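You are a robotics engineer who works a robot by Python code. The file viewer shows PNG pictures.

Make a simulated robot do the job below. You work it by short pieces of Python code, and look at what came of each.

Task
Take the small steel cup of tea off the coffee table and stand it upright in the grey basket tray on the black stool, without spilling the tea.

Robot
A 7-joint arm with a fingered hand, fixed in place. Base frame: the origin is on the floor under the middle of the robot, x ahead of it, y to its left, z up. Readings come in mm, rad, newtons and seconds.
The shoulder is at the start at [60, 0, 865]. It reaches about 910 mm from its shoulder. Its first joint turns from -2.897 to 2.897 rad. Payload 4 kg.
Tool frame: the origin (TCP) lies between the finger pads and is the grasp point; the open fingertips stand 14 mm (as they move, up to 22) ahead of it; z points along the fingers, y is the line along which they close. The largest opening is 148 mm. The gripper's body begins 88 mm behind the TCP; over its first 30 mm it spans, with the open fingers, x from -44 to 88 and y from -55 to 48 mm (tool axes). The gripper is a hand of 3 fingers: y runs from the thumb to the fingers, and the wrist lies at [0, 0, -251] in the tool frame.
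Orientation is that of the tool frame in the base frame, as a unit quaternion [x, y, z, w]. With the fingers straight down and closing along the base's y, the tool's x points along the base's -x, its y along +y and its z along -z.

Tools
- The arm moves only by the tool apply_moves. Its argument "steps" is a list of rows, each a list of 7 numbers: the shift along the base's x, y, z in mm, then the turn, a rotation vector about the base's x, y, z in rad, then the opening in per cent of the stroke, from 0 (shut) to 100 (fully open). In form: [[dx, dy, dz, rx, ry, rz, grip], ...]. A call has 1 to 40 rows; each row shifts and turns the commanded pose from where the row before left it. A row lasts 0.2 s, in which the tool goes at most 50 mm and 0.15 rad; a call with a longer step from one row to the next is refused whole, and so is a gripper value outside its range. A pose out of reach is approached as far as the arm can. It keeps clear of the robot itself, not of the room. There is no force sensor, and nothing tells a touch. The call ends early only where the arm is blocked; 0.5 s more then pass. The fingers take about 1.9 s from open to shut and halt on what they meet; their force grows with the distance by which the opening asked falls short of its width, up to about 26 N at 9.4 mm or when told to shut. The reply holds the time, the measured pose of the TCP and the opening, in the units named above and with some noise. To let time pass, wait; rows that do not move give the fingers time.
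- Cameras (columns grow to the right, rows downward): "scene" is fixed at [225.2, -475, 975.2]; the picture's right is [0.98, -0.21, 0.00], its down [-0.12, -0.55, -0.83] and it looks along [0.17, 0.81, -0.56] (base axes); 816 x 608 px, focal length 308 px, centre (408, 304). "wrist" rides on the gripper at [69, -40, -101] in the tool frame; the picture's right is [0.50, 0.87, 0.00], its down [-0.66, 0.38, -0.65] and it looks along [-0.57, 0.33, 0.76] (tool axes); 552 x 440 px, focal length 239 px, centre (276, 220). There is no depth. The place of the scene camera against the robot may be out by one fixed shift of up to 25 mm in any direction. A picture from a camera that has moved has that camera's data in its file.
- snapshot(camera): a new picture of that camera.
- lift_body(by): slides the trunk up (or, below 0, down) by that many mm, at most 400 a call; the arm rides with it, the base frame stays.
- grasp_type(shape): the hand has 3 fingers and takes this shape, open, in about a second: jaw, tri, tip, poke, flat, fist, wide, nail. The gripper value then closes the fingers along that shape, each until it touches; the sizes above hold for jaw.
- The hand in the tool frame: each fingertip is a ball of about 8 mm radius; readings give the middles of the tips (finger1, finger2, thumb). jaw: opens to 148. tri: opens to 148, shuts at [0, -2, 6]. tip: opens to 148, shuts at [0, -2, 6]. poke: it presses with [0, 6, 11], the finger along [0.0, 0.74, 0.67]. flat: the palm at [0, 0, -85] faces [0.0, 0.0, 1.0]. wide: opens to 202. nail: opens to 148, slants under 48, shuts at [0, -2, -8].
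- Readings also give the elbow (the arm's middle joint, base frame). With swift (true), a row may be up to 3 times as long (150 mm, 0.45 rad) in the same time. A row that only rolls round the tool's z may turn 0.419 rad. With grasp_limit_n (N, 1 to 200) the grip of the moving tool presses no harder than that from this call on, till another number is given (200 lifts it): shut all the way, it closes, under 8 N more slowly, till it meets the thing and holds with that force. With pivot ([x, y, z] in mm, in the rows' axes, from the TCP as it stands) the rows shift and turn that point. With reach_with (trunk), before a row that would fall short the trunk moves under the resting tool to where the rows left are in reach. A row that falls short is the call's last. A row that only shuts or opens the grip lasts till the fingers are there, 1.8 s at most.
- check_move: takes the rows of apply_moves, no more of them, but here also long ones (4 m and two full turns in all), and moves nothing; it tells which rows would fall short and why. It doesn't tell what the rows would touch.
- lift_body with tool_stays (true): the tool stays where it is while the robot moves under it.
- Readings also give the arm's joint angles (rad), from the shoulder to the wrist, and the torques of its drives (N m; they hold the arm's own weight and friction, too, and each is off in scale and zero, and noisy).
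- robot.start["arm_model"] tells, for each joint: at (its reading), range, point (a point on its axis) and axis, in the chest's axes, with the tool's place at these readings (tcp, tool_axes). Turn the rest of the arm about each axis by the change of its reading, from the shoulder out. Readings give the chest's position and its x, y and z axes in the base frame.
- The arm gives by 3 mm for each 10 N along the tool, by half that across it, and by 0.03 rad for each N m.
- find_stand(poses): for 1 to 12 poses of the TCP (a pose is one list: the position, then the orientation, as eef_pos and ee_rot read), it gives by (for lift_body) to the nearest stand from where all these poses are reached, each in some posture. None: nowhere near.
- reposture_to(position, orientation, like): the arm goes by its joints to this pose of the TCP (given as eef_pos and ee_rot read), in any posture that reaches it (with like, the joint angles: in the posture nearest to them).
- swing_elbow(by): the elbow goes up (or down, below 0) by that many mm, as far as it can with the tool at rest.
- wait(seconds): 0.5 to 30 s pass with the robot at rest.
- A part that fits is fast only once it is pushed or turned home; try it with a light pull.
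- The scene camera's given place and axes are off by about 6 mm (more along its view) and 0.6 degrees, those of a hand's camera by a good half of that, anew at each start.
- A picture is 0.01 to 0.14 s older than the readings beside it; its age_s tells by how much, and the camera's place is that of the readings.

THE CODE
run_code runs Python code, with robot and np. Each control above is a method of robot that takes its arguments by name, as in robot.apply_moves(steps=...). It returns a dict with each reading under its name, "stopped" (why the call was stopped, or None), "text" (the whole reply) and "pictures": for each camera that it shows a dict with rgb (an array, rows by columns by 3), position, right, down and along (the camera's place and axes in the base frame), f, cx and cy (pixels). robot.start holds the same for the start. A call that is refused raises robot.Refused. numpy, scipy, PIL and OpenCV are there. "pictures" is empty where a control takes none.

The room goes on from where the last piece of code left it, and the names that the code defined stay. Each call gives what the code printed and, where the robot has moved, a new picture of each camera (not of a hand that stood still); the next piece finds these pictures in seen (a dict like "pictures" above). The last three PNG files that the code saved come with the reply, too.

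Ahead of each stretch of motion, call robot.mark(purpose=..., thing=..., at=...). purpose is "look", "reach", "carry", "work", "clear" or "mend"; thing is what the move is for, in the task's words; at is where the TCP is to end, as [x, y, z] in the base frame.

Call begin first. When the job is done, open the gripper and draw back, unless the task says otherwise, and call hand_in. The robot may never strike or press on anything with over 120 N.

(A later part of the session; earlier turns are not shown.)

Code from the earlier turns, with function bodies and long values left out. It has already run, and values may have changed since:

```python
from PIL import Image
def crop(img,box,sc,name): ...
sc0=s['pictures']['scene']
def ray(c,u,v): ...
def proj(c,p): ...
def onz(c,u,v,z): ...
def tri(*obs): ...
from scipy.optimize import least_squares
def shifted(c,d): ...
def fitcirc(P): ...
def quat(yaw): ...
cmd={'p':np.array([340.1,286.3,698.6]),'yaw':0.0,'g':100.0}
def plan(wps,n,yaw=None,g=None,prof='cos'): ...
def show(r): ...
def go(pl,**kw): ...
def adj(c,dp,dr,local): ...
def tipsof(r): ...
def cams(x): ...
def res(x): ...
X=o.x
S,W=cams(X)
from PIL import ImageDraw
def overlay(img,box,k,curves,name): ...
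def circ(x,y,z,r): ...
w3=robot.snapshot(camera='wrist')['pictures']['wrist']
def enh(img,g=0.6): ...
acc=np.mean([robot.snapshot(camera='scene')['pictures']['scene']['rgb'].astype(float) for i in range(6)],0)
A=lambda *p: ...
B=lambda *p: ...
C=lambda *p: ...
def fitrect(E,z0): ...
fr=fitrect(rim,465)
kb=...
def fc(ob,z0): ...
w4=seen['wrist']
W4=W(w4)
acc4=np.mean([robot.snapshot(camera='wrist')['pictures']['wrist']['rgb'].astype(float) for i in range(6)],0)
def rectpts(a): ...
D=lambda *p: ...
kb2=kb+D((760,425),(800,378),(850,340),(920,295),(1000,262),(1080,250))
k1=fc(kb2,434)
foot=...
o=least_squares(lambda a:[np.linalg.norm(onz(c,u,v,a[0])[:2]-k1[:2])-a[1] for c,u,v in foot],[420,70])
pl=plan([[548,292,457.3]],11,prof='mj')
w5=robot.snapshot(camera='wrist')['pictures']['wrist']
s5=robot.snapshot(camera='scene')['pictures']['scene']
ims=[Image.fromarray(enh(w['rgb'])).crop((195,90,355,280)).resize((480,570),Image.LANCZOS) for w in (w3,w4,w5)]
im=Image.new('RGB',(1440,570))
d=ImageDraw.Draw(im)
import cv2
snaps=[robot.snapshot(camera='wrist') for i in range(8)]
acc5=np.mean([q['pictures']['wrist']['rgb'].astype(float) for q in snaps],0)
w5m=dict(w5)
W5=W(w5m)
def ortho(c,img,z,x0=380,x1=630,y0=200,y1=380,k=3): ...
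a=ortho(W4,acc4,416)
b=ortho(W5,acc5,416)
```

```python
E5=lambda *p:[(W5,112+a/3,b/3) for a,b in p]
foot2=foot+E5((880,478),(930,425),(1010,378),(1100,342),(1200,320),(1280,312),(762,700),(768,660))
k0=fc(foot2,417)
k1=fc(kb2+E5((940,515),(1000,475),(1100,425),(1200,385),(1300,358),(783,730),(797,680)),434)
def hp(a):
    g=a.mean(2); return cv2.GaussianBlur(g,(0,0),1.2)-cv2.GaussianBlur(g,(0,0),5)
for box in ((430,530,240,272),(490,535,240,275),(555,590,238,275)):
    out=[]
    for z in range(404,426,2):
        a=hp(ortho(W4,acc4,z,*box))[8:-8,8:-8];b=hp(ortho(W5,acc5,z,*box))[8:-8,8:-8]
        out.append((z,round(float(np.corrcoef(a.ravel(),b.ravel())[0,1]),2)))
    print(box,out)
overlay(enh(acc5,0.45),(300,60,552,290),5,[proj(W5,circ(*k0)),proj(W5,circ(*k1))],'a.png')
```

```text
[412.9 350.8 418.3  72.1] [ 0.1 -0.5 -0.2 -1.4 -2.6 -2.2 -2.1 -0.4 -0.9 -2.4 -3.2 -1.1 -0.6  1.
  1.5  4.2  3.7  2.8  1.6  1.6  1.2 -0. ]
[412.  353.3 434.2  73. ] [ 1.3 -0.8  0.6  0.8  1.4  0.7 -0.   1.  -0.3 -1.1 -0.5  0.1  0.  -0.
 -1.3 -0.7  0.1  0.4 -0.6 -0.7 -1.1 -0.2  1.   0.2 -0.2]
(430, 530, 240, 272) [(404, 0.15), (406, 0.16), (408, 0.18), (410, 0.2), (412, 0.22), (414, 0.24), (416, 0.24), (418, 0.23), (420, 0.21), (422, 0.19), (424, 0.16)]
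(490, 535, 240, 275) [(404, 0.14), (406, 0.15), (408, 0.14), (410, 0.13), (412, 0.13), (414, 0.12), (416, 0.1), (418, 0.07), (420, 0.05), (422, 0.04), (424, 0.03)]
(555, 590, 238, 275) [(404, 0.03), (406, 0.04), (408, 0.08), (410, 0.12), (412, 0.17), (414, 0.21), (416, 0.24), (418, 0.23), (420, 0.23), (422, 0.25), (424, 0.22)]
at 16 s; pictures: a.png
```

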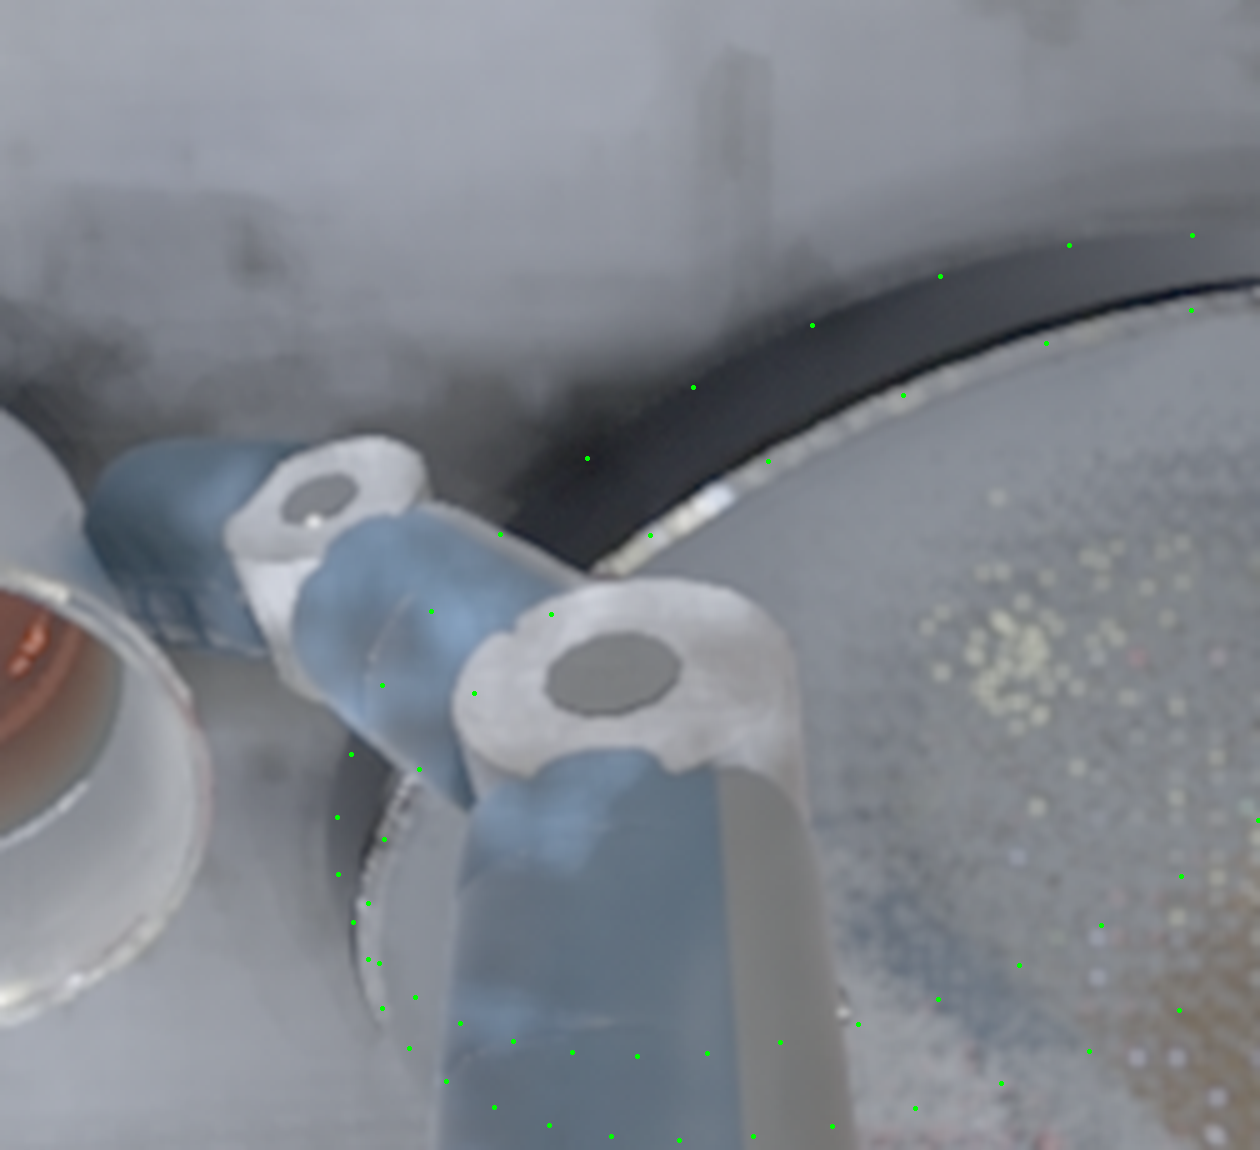

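```python
robot.mark(purpose='carry',thing='small steel cup of tea',at=[548,292,454.3])
r6=go(plan([[548,292,454.3]],3))
w6=robot.snapshot(camera='wrist')['pictures']['wrist']
ims=[Image.fromarray(enh(w['rgb'])).crop((195,90,355,280)).resize((480,570),Image.LANCZOS) for w in (w4,w5,w6)]
im=Image.new('RGB',(1440,570))
for i,a in enumerate(ims): im.paste(a,(480*i,0))
d=ImageDraw.Draw(im)
for y in (42,243,533): d.line([0,y,1440,y],fill=(0,255,0))
im.save('a.png')
```

```text
stopped None
time 16.5
eef_pos [549.6, 293.3, 454.4]
ee_rot [-0.422, 0.907, -0.002, 0.0]
gripper_width 47.8
fingertips [[29.5, 17.4, 5.9], [-26.8, 15.1, 5.8], [-0.2, -31.0, 5.9]]
joint angles [-0.443, 1.29, 0.175, 1.159, -0.262, 0.714, -1.747]
joint torques [-0.08, -24.45, 1.34, -3.91, -0.05, 0.02, 0.05]
chest position [0.2, 0.3, 867.8]
at 17 s; pictures: scene, wrist, a.png
```

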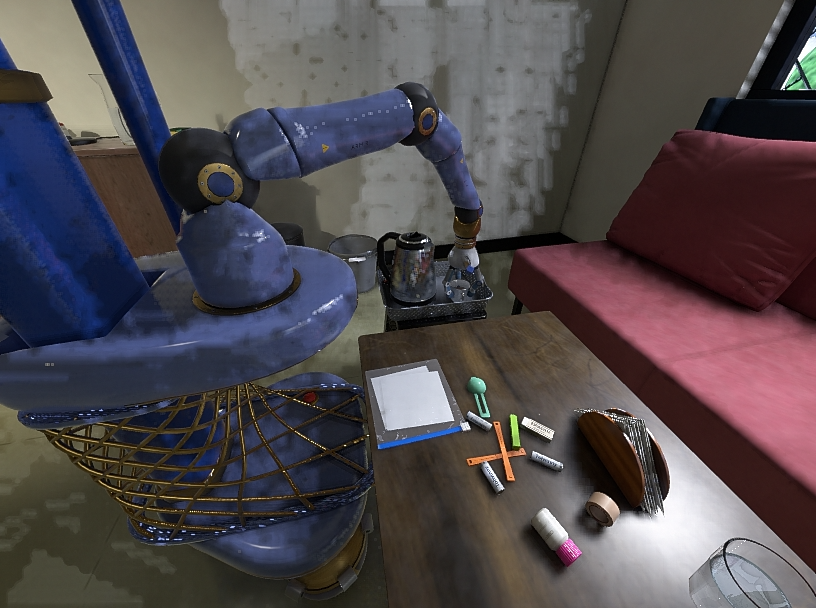

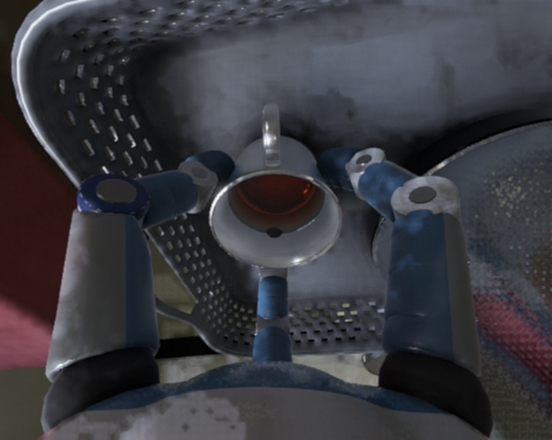

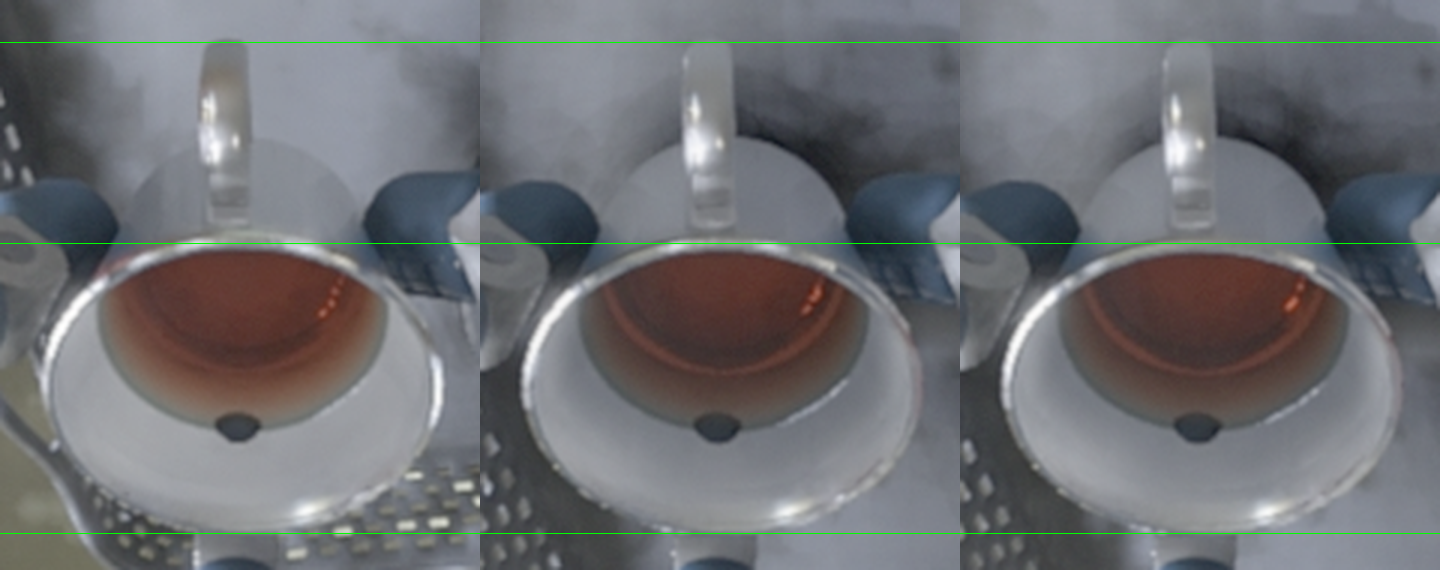

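```python
acc6=np.mean([robot.snapshot(camera='wrist')['pictures']['wrist']['rgb'].astype(float) for i in range(8)],0)
def reg(a,b,box):
    x0,y0,x1,y1=box
    f=lambda q:(cv2.GaussianBlur(q.mean(2),(0,0),0.7)-cv2.GaussianBlur(q.mean(2),(0,0),3)).astype(np.float32)[y0:y1,x0:x1]
    M=np.eye(2,3,dtype=np.float32)
    cc,M=cv2.findTransformECC(f(a),f(b),M,cv2.MOTION_TRANSLATION,(3,100,1e-6),None,1)
    return round(cc,2),round(float(M[0,2]),2),round(float(M[1,2]),2)
for n,box in (('near rim',(245,165,305,182)),('far rim',(280,248,325,270)),('inside',(230,205,320,240)),('knuckle',(395,175,455,215)),('tipjoint',(348,148,384,178))):
    print(n,reg(acc4,acc5,box),reg(acc5,acc6,box))
```

```text
near rim (0.9, -0.28, 0.91) (0.9, -0.59, 0.66)
far rim (0.76, 0.07, 0.22) (0.97, -0.18, 0.19)
inside (0.9, -0.07, 0.03) (0.97, 0.02, 0.02)
knuckle (0.86, 0.1, 0.54) (0.97, 0.02, 0.08)
tipjoint (0.84, 0.48, 0.91) (0.96, 0.18, -0.07)
at 17 s; pictures: none, as the robot has not moved
```

```python
robot.mark(purpose='clear',thing='small steel cup of tea',at=[548,292,453.3])
rows=[[0,0,-0.6,0,0,0,24],[0,0,-0.4,0,0,0,30],[0,0,0,0,0,0,34],[0,0,0,0,0,0,39],[0,0,0,0,0,0,47],[0,0,0,0,0,0,57]]
r7=robot.apply_moves(steps=rows); cmd['p']=cmd['p']+[0,0,-1]; cmd['g']=57.0; show(r7)
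w7=robot.snapshot(camera='wrist')['pictures']['wrist']; W7=W(w7)
overlay(enh(w7['rgb']),(130,90,430,300),4,[proj(W7,circ(549.4,293,454.4+16.6,30.5))],'a.png')
```

```text
stopped None
time 19.1
eef_pos [548.7, 293.4, 451.8]
ee_rot [-0.422, 0.907, -0.002, 0.0]
gripper_width 84.9
fingertips [[43.2, 25.3, 6.1], [-42.7, 24.6, 6.1], [0.2, -49.8, 5.8]]
joint angles [-0.443, 1.293, 0.175, 1.155, -0.264, 0.714, -1.747]
joint torques [0.29, -24.17, 1.23, -3.88, -0.09, 0.01, 0.02]
chest position [0.2, 0.3, 867.8]
at 19 s; pictures: scene, wrist, a.png
```

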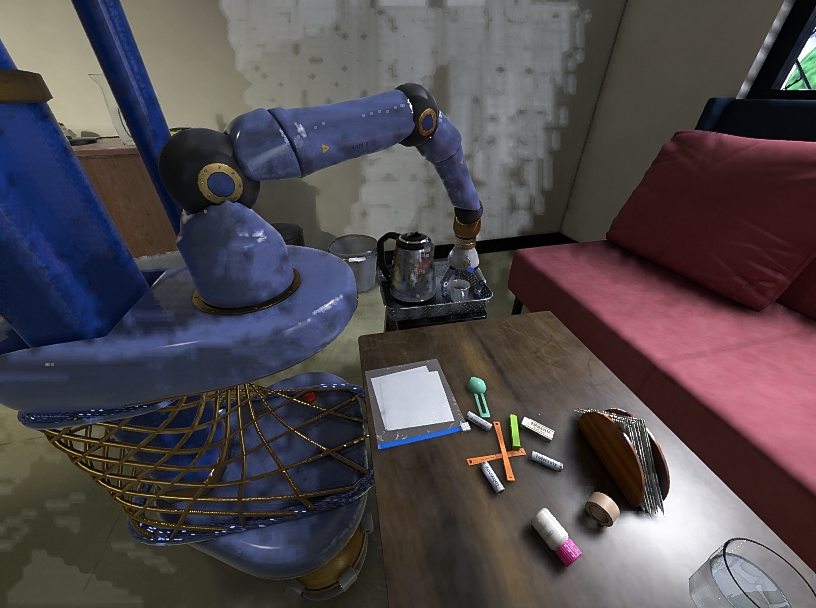

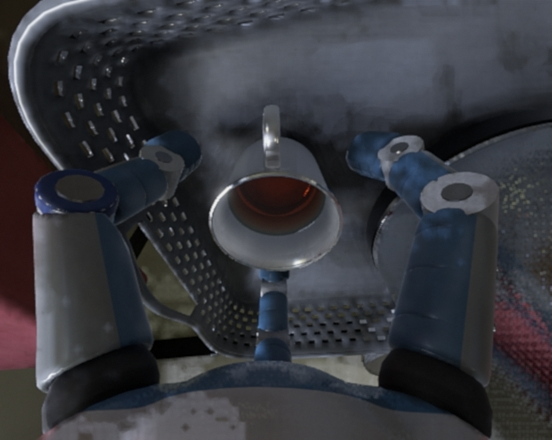

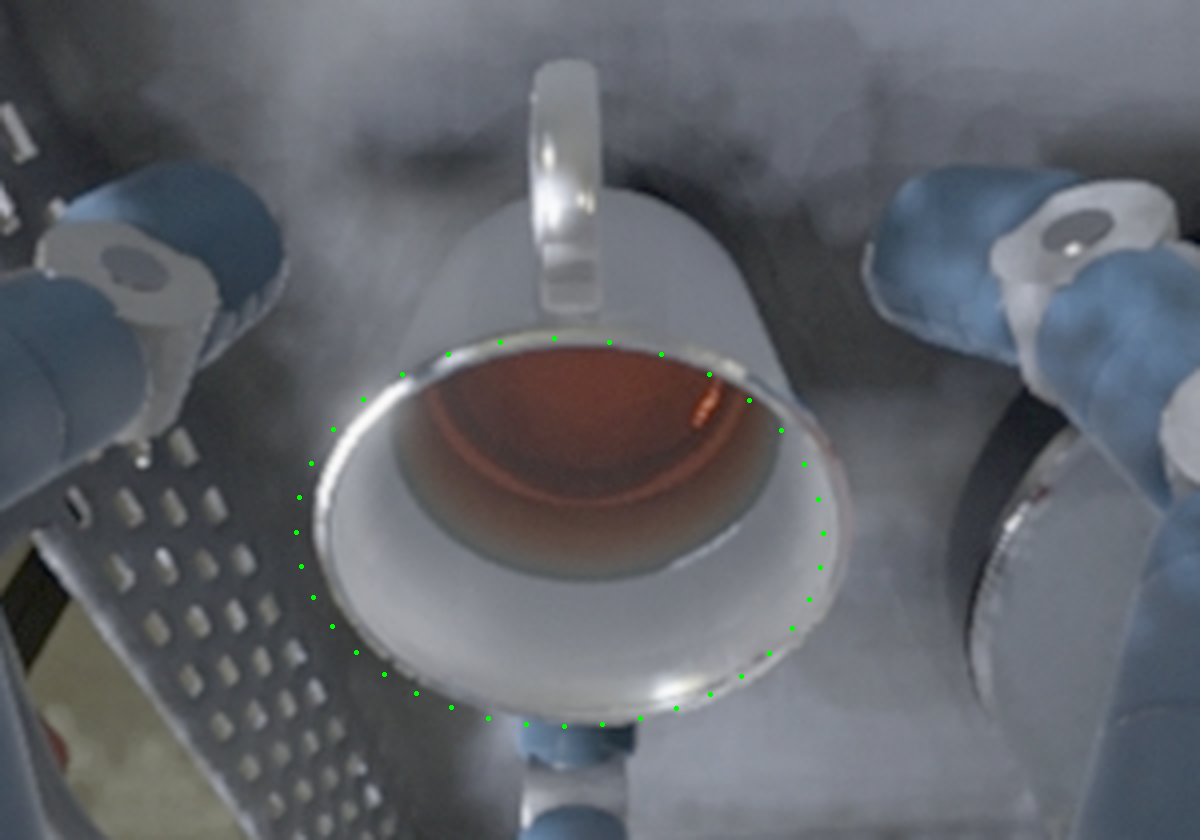

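```python
robot.mark(purpose='clear',thing='small steel cup of tea',at=[562,268,625])
pl=plan([[548,292,510],[552,285,565],[562,268,625]],10)
r8=go(pl)
w8=robot.snapshot(camera='wrist')['pictures']['wrist']; s8=robot.snapshot(camera='scene')['pictures']['scene']
crop(enh(s8['rgb']),(370,205,505,335),8,'a.png')
crop(enh(w8['rgb']),(140,20,440,260),4,'b.png')
df=np.abs(cv2.GaussianBlur(s8['rgb'].astype(np.float32),(0,0),1)-cv2.GaussianBlur(sc0['rgb'].astype(np.float32),(0,0),1)).mean(2)
Image.fromarray(np.clip(df*5,0,255).astype(np.uint8)).save('c.png')
```

```text
stopped None
time 21.5
eef_pos [564.1, 268.8, 625.3]
ee_rot [-0.422, 0.907, -0.001, 0.0]
gripper_width 85.2
fingertips [[44.3, 25.5, 5.9], [-42.7, 24.6, 6.1], [0.2, -49.8, 5.8]]
joint angles [-0.363, 0.925, 0.216, 1.299, -0.218, 0.941, -1.815]
joint torques [0.08, -22.22, 1.32, -4.77, -0.11, 0.06, -0.01]
chest position [-0.5, -0.3, 863.0]
at 22 s; pictures: scene, wrist, a.png, b.png, c.png
```

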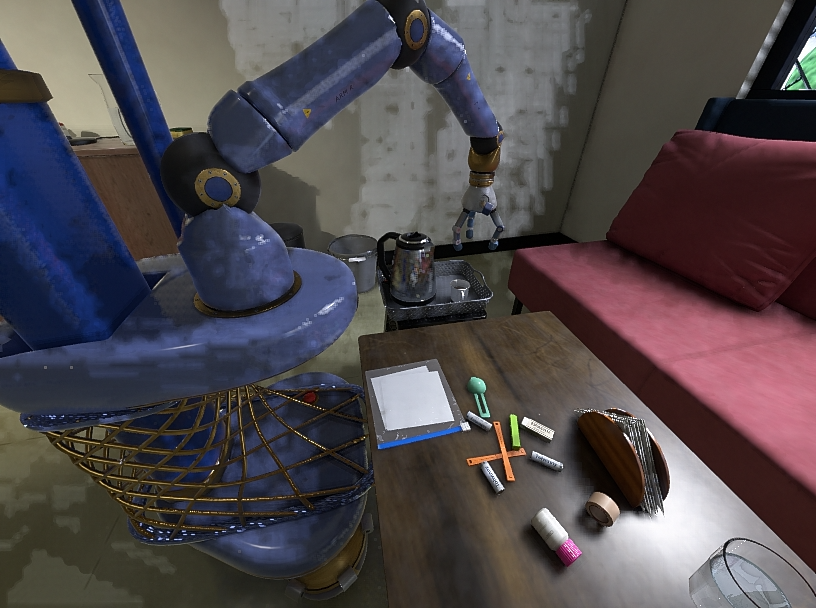

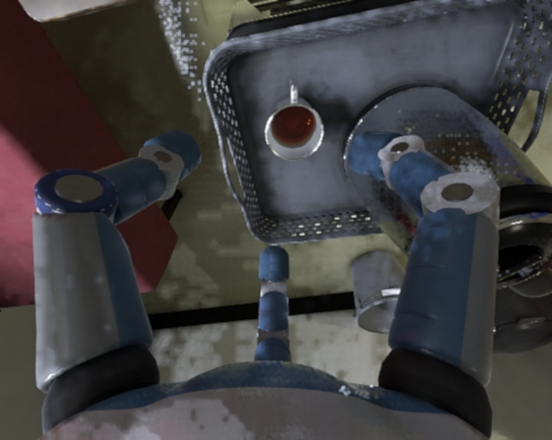

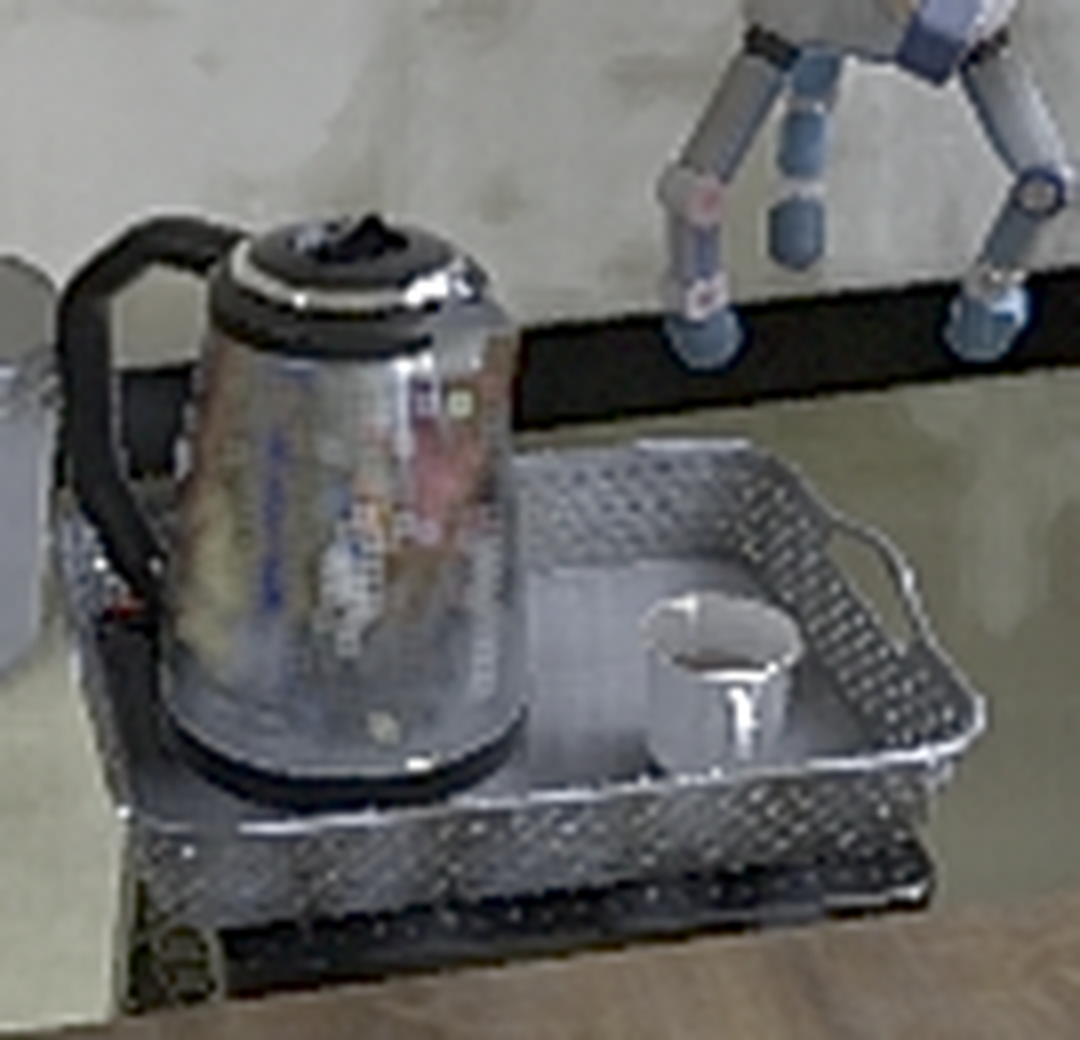

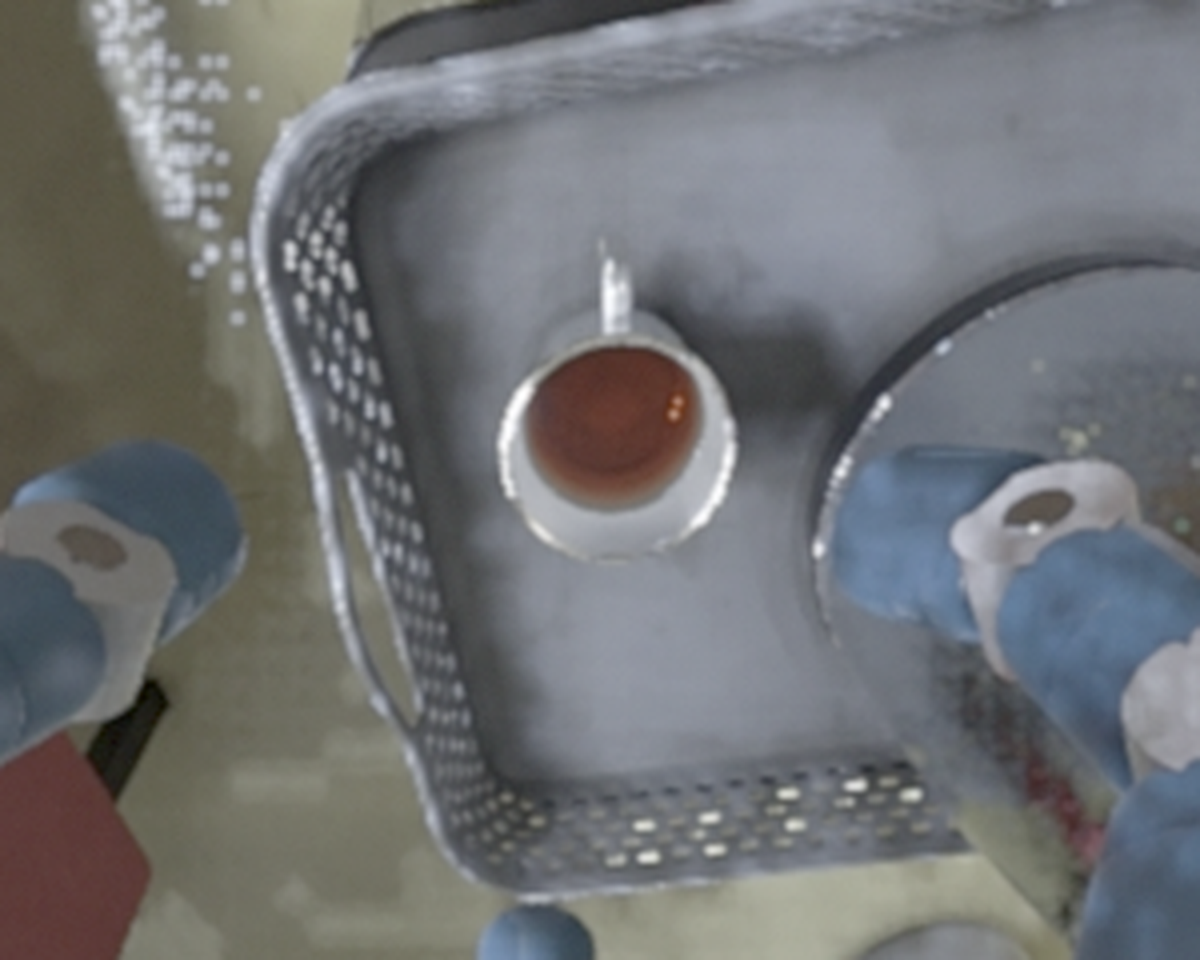

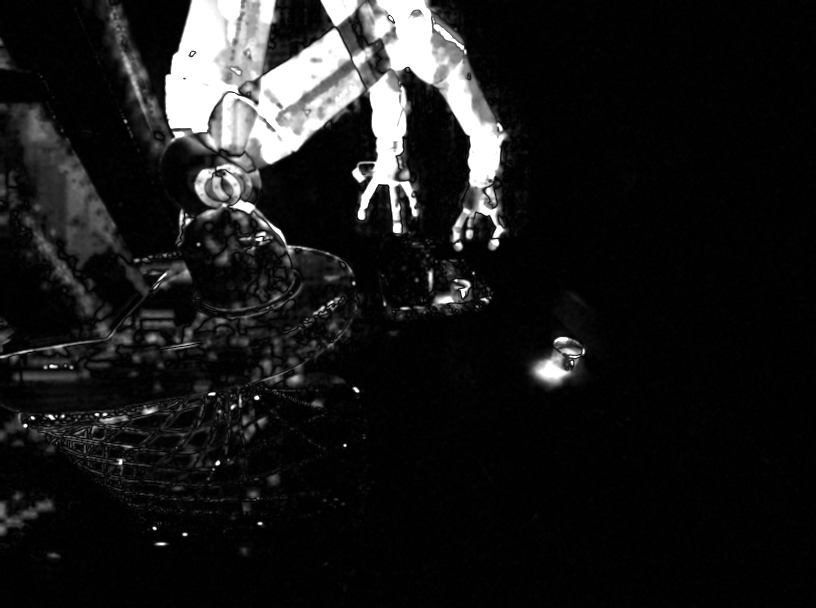

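```python
acc8=np.mean([robot.snapshot(camera='scene')['pictures']['scene']['rgb'].astype(float) for i in range(6)],0)
for n,box in (('near wall',(388,304,445,320)),('right rim',(474,265,498,305)),('kettle',(375,228,432,255)),('stool',(384,318,488,330)),('table things',(460,370,570,500))):
    print(n,reg(acc,acc8,box))
W8=W(w8)
overlay(enh(w8['rgb']),(180,0,552,260),3,[proj(W8,rectpts(fr)),proj(W8,circ(*k1)),proj(W8,circ(548,293,471,30.5))],'a.png')
```

```text
near wall (0.88, -0.26, 0.03)
right rim (0.85, -0.17, 0.11)
kettle (0.99, -0.01, -0.03)
stool (1.0, -0.03, 0.02)
table things (0.99, 0.0, -0.03)
at 22 s; pictures: a.png
```

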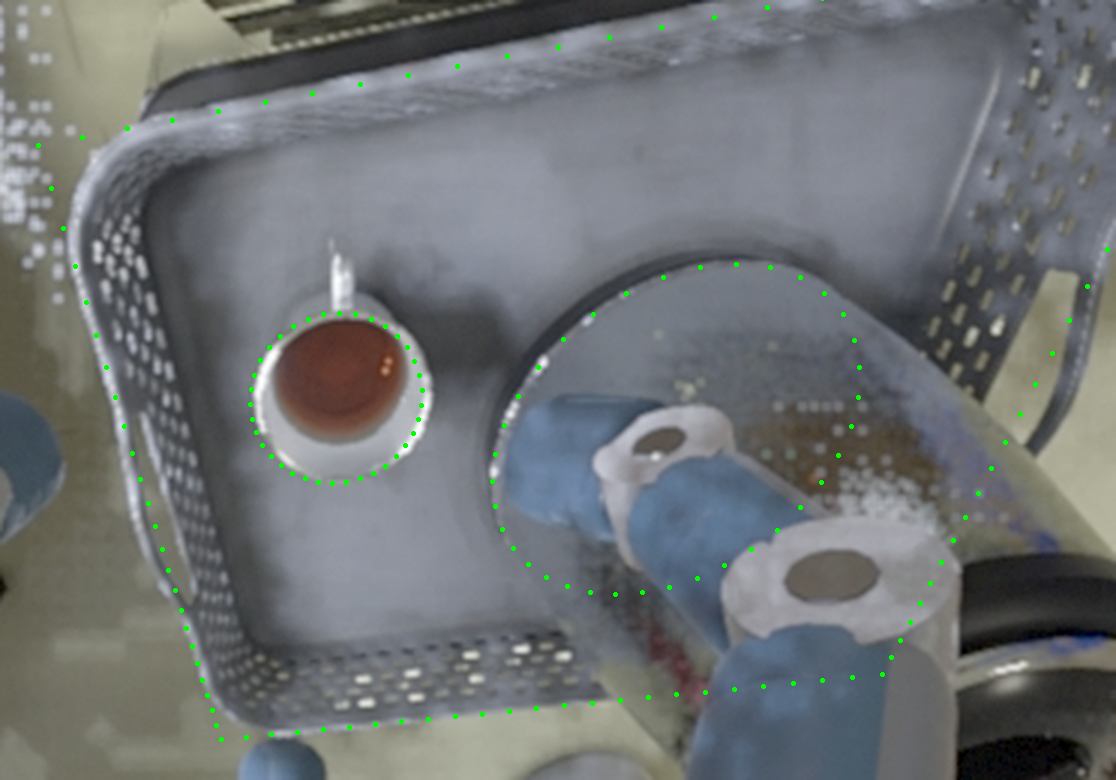

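Request:
hand_in()

```text
Handed in.
```

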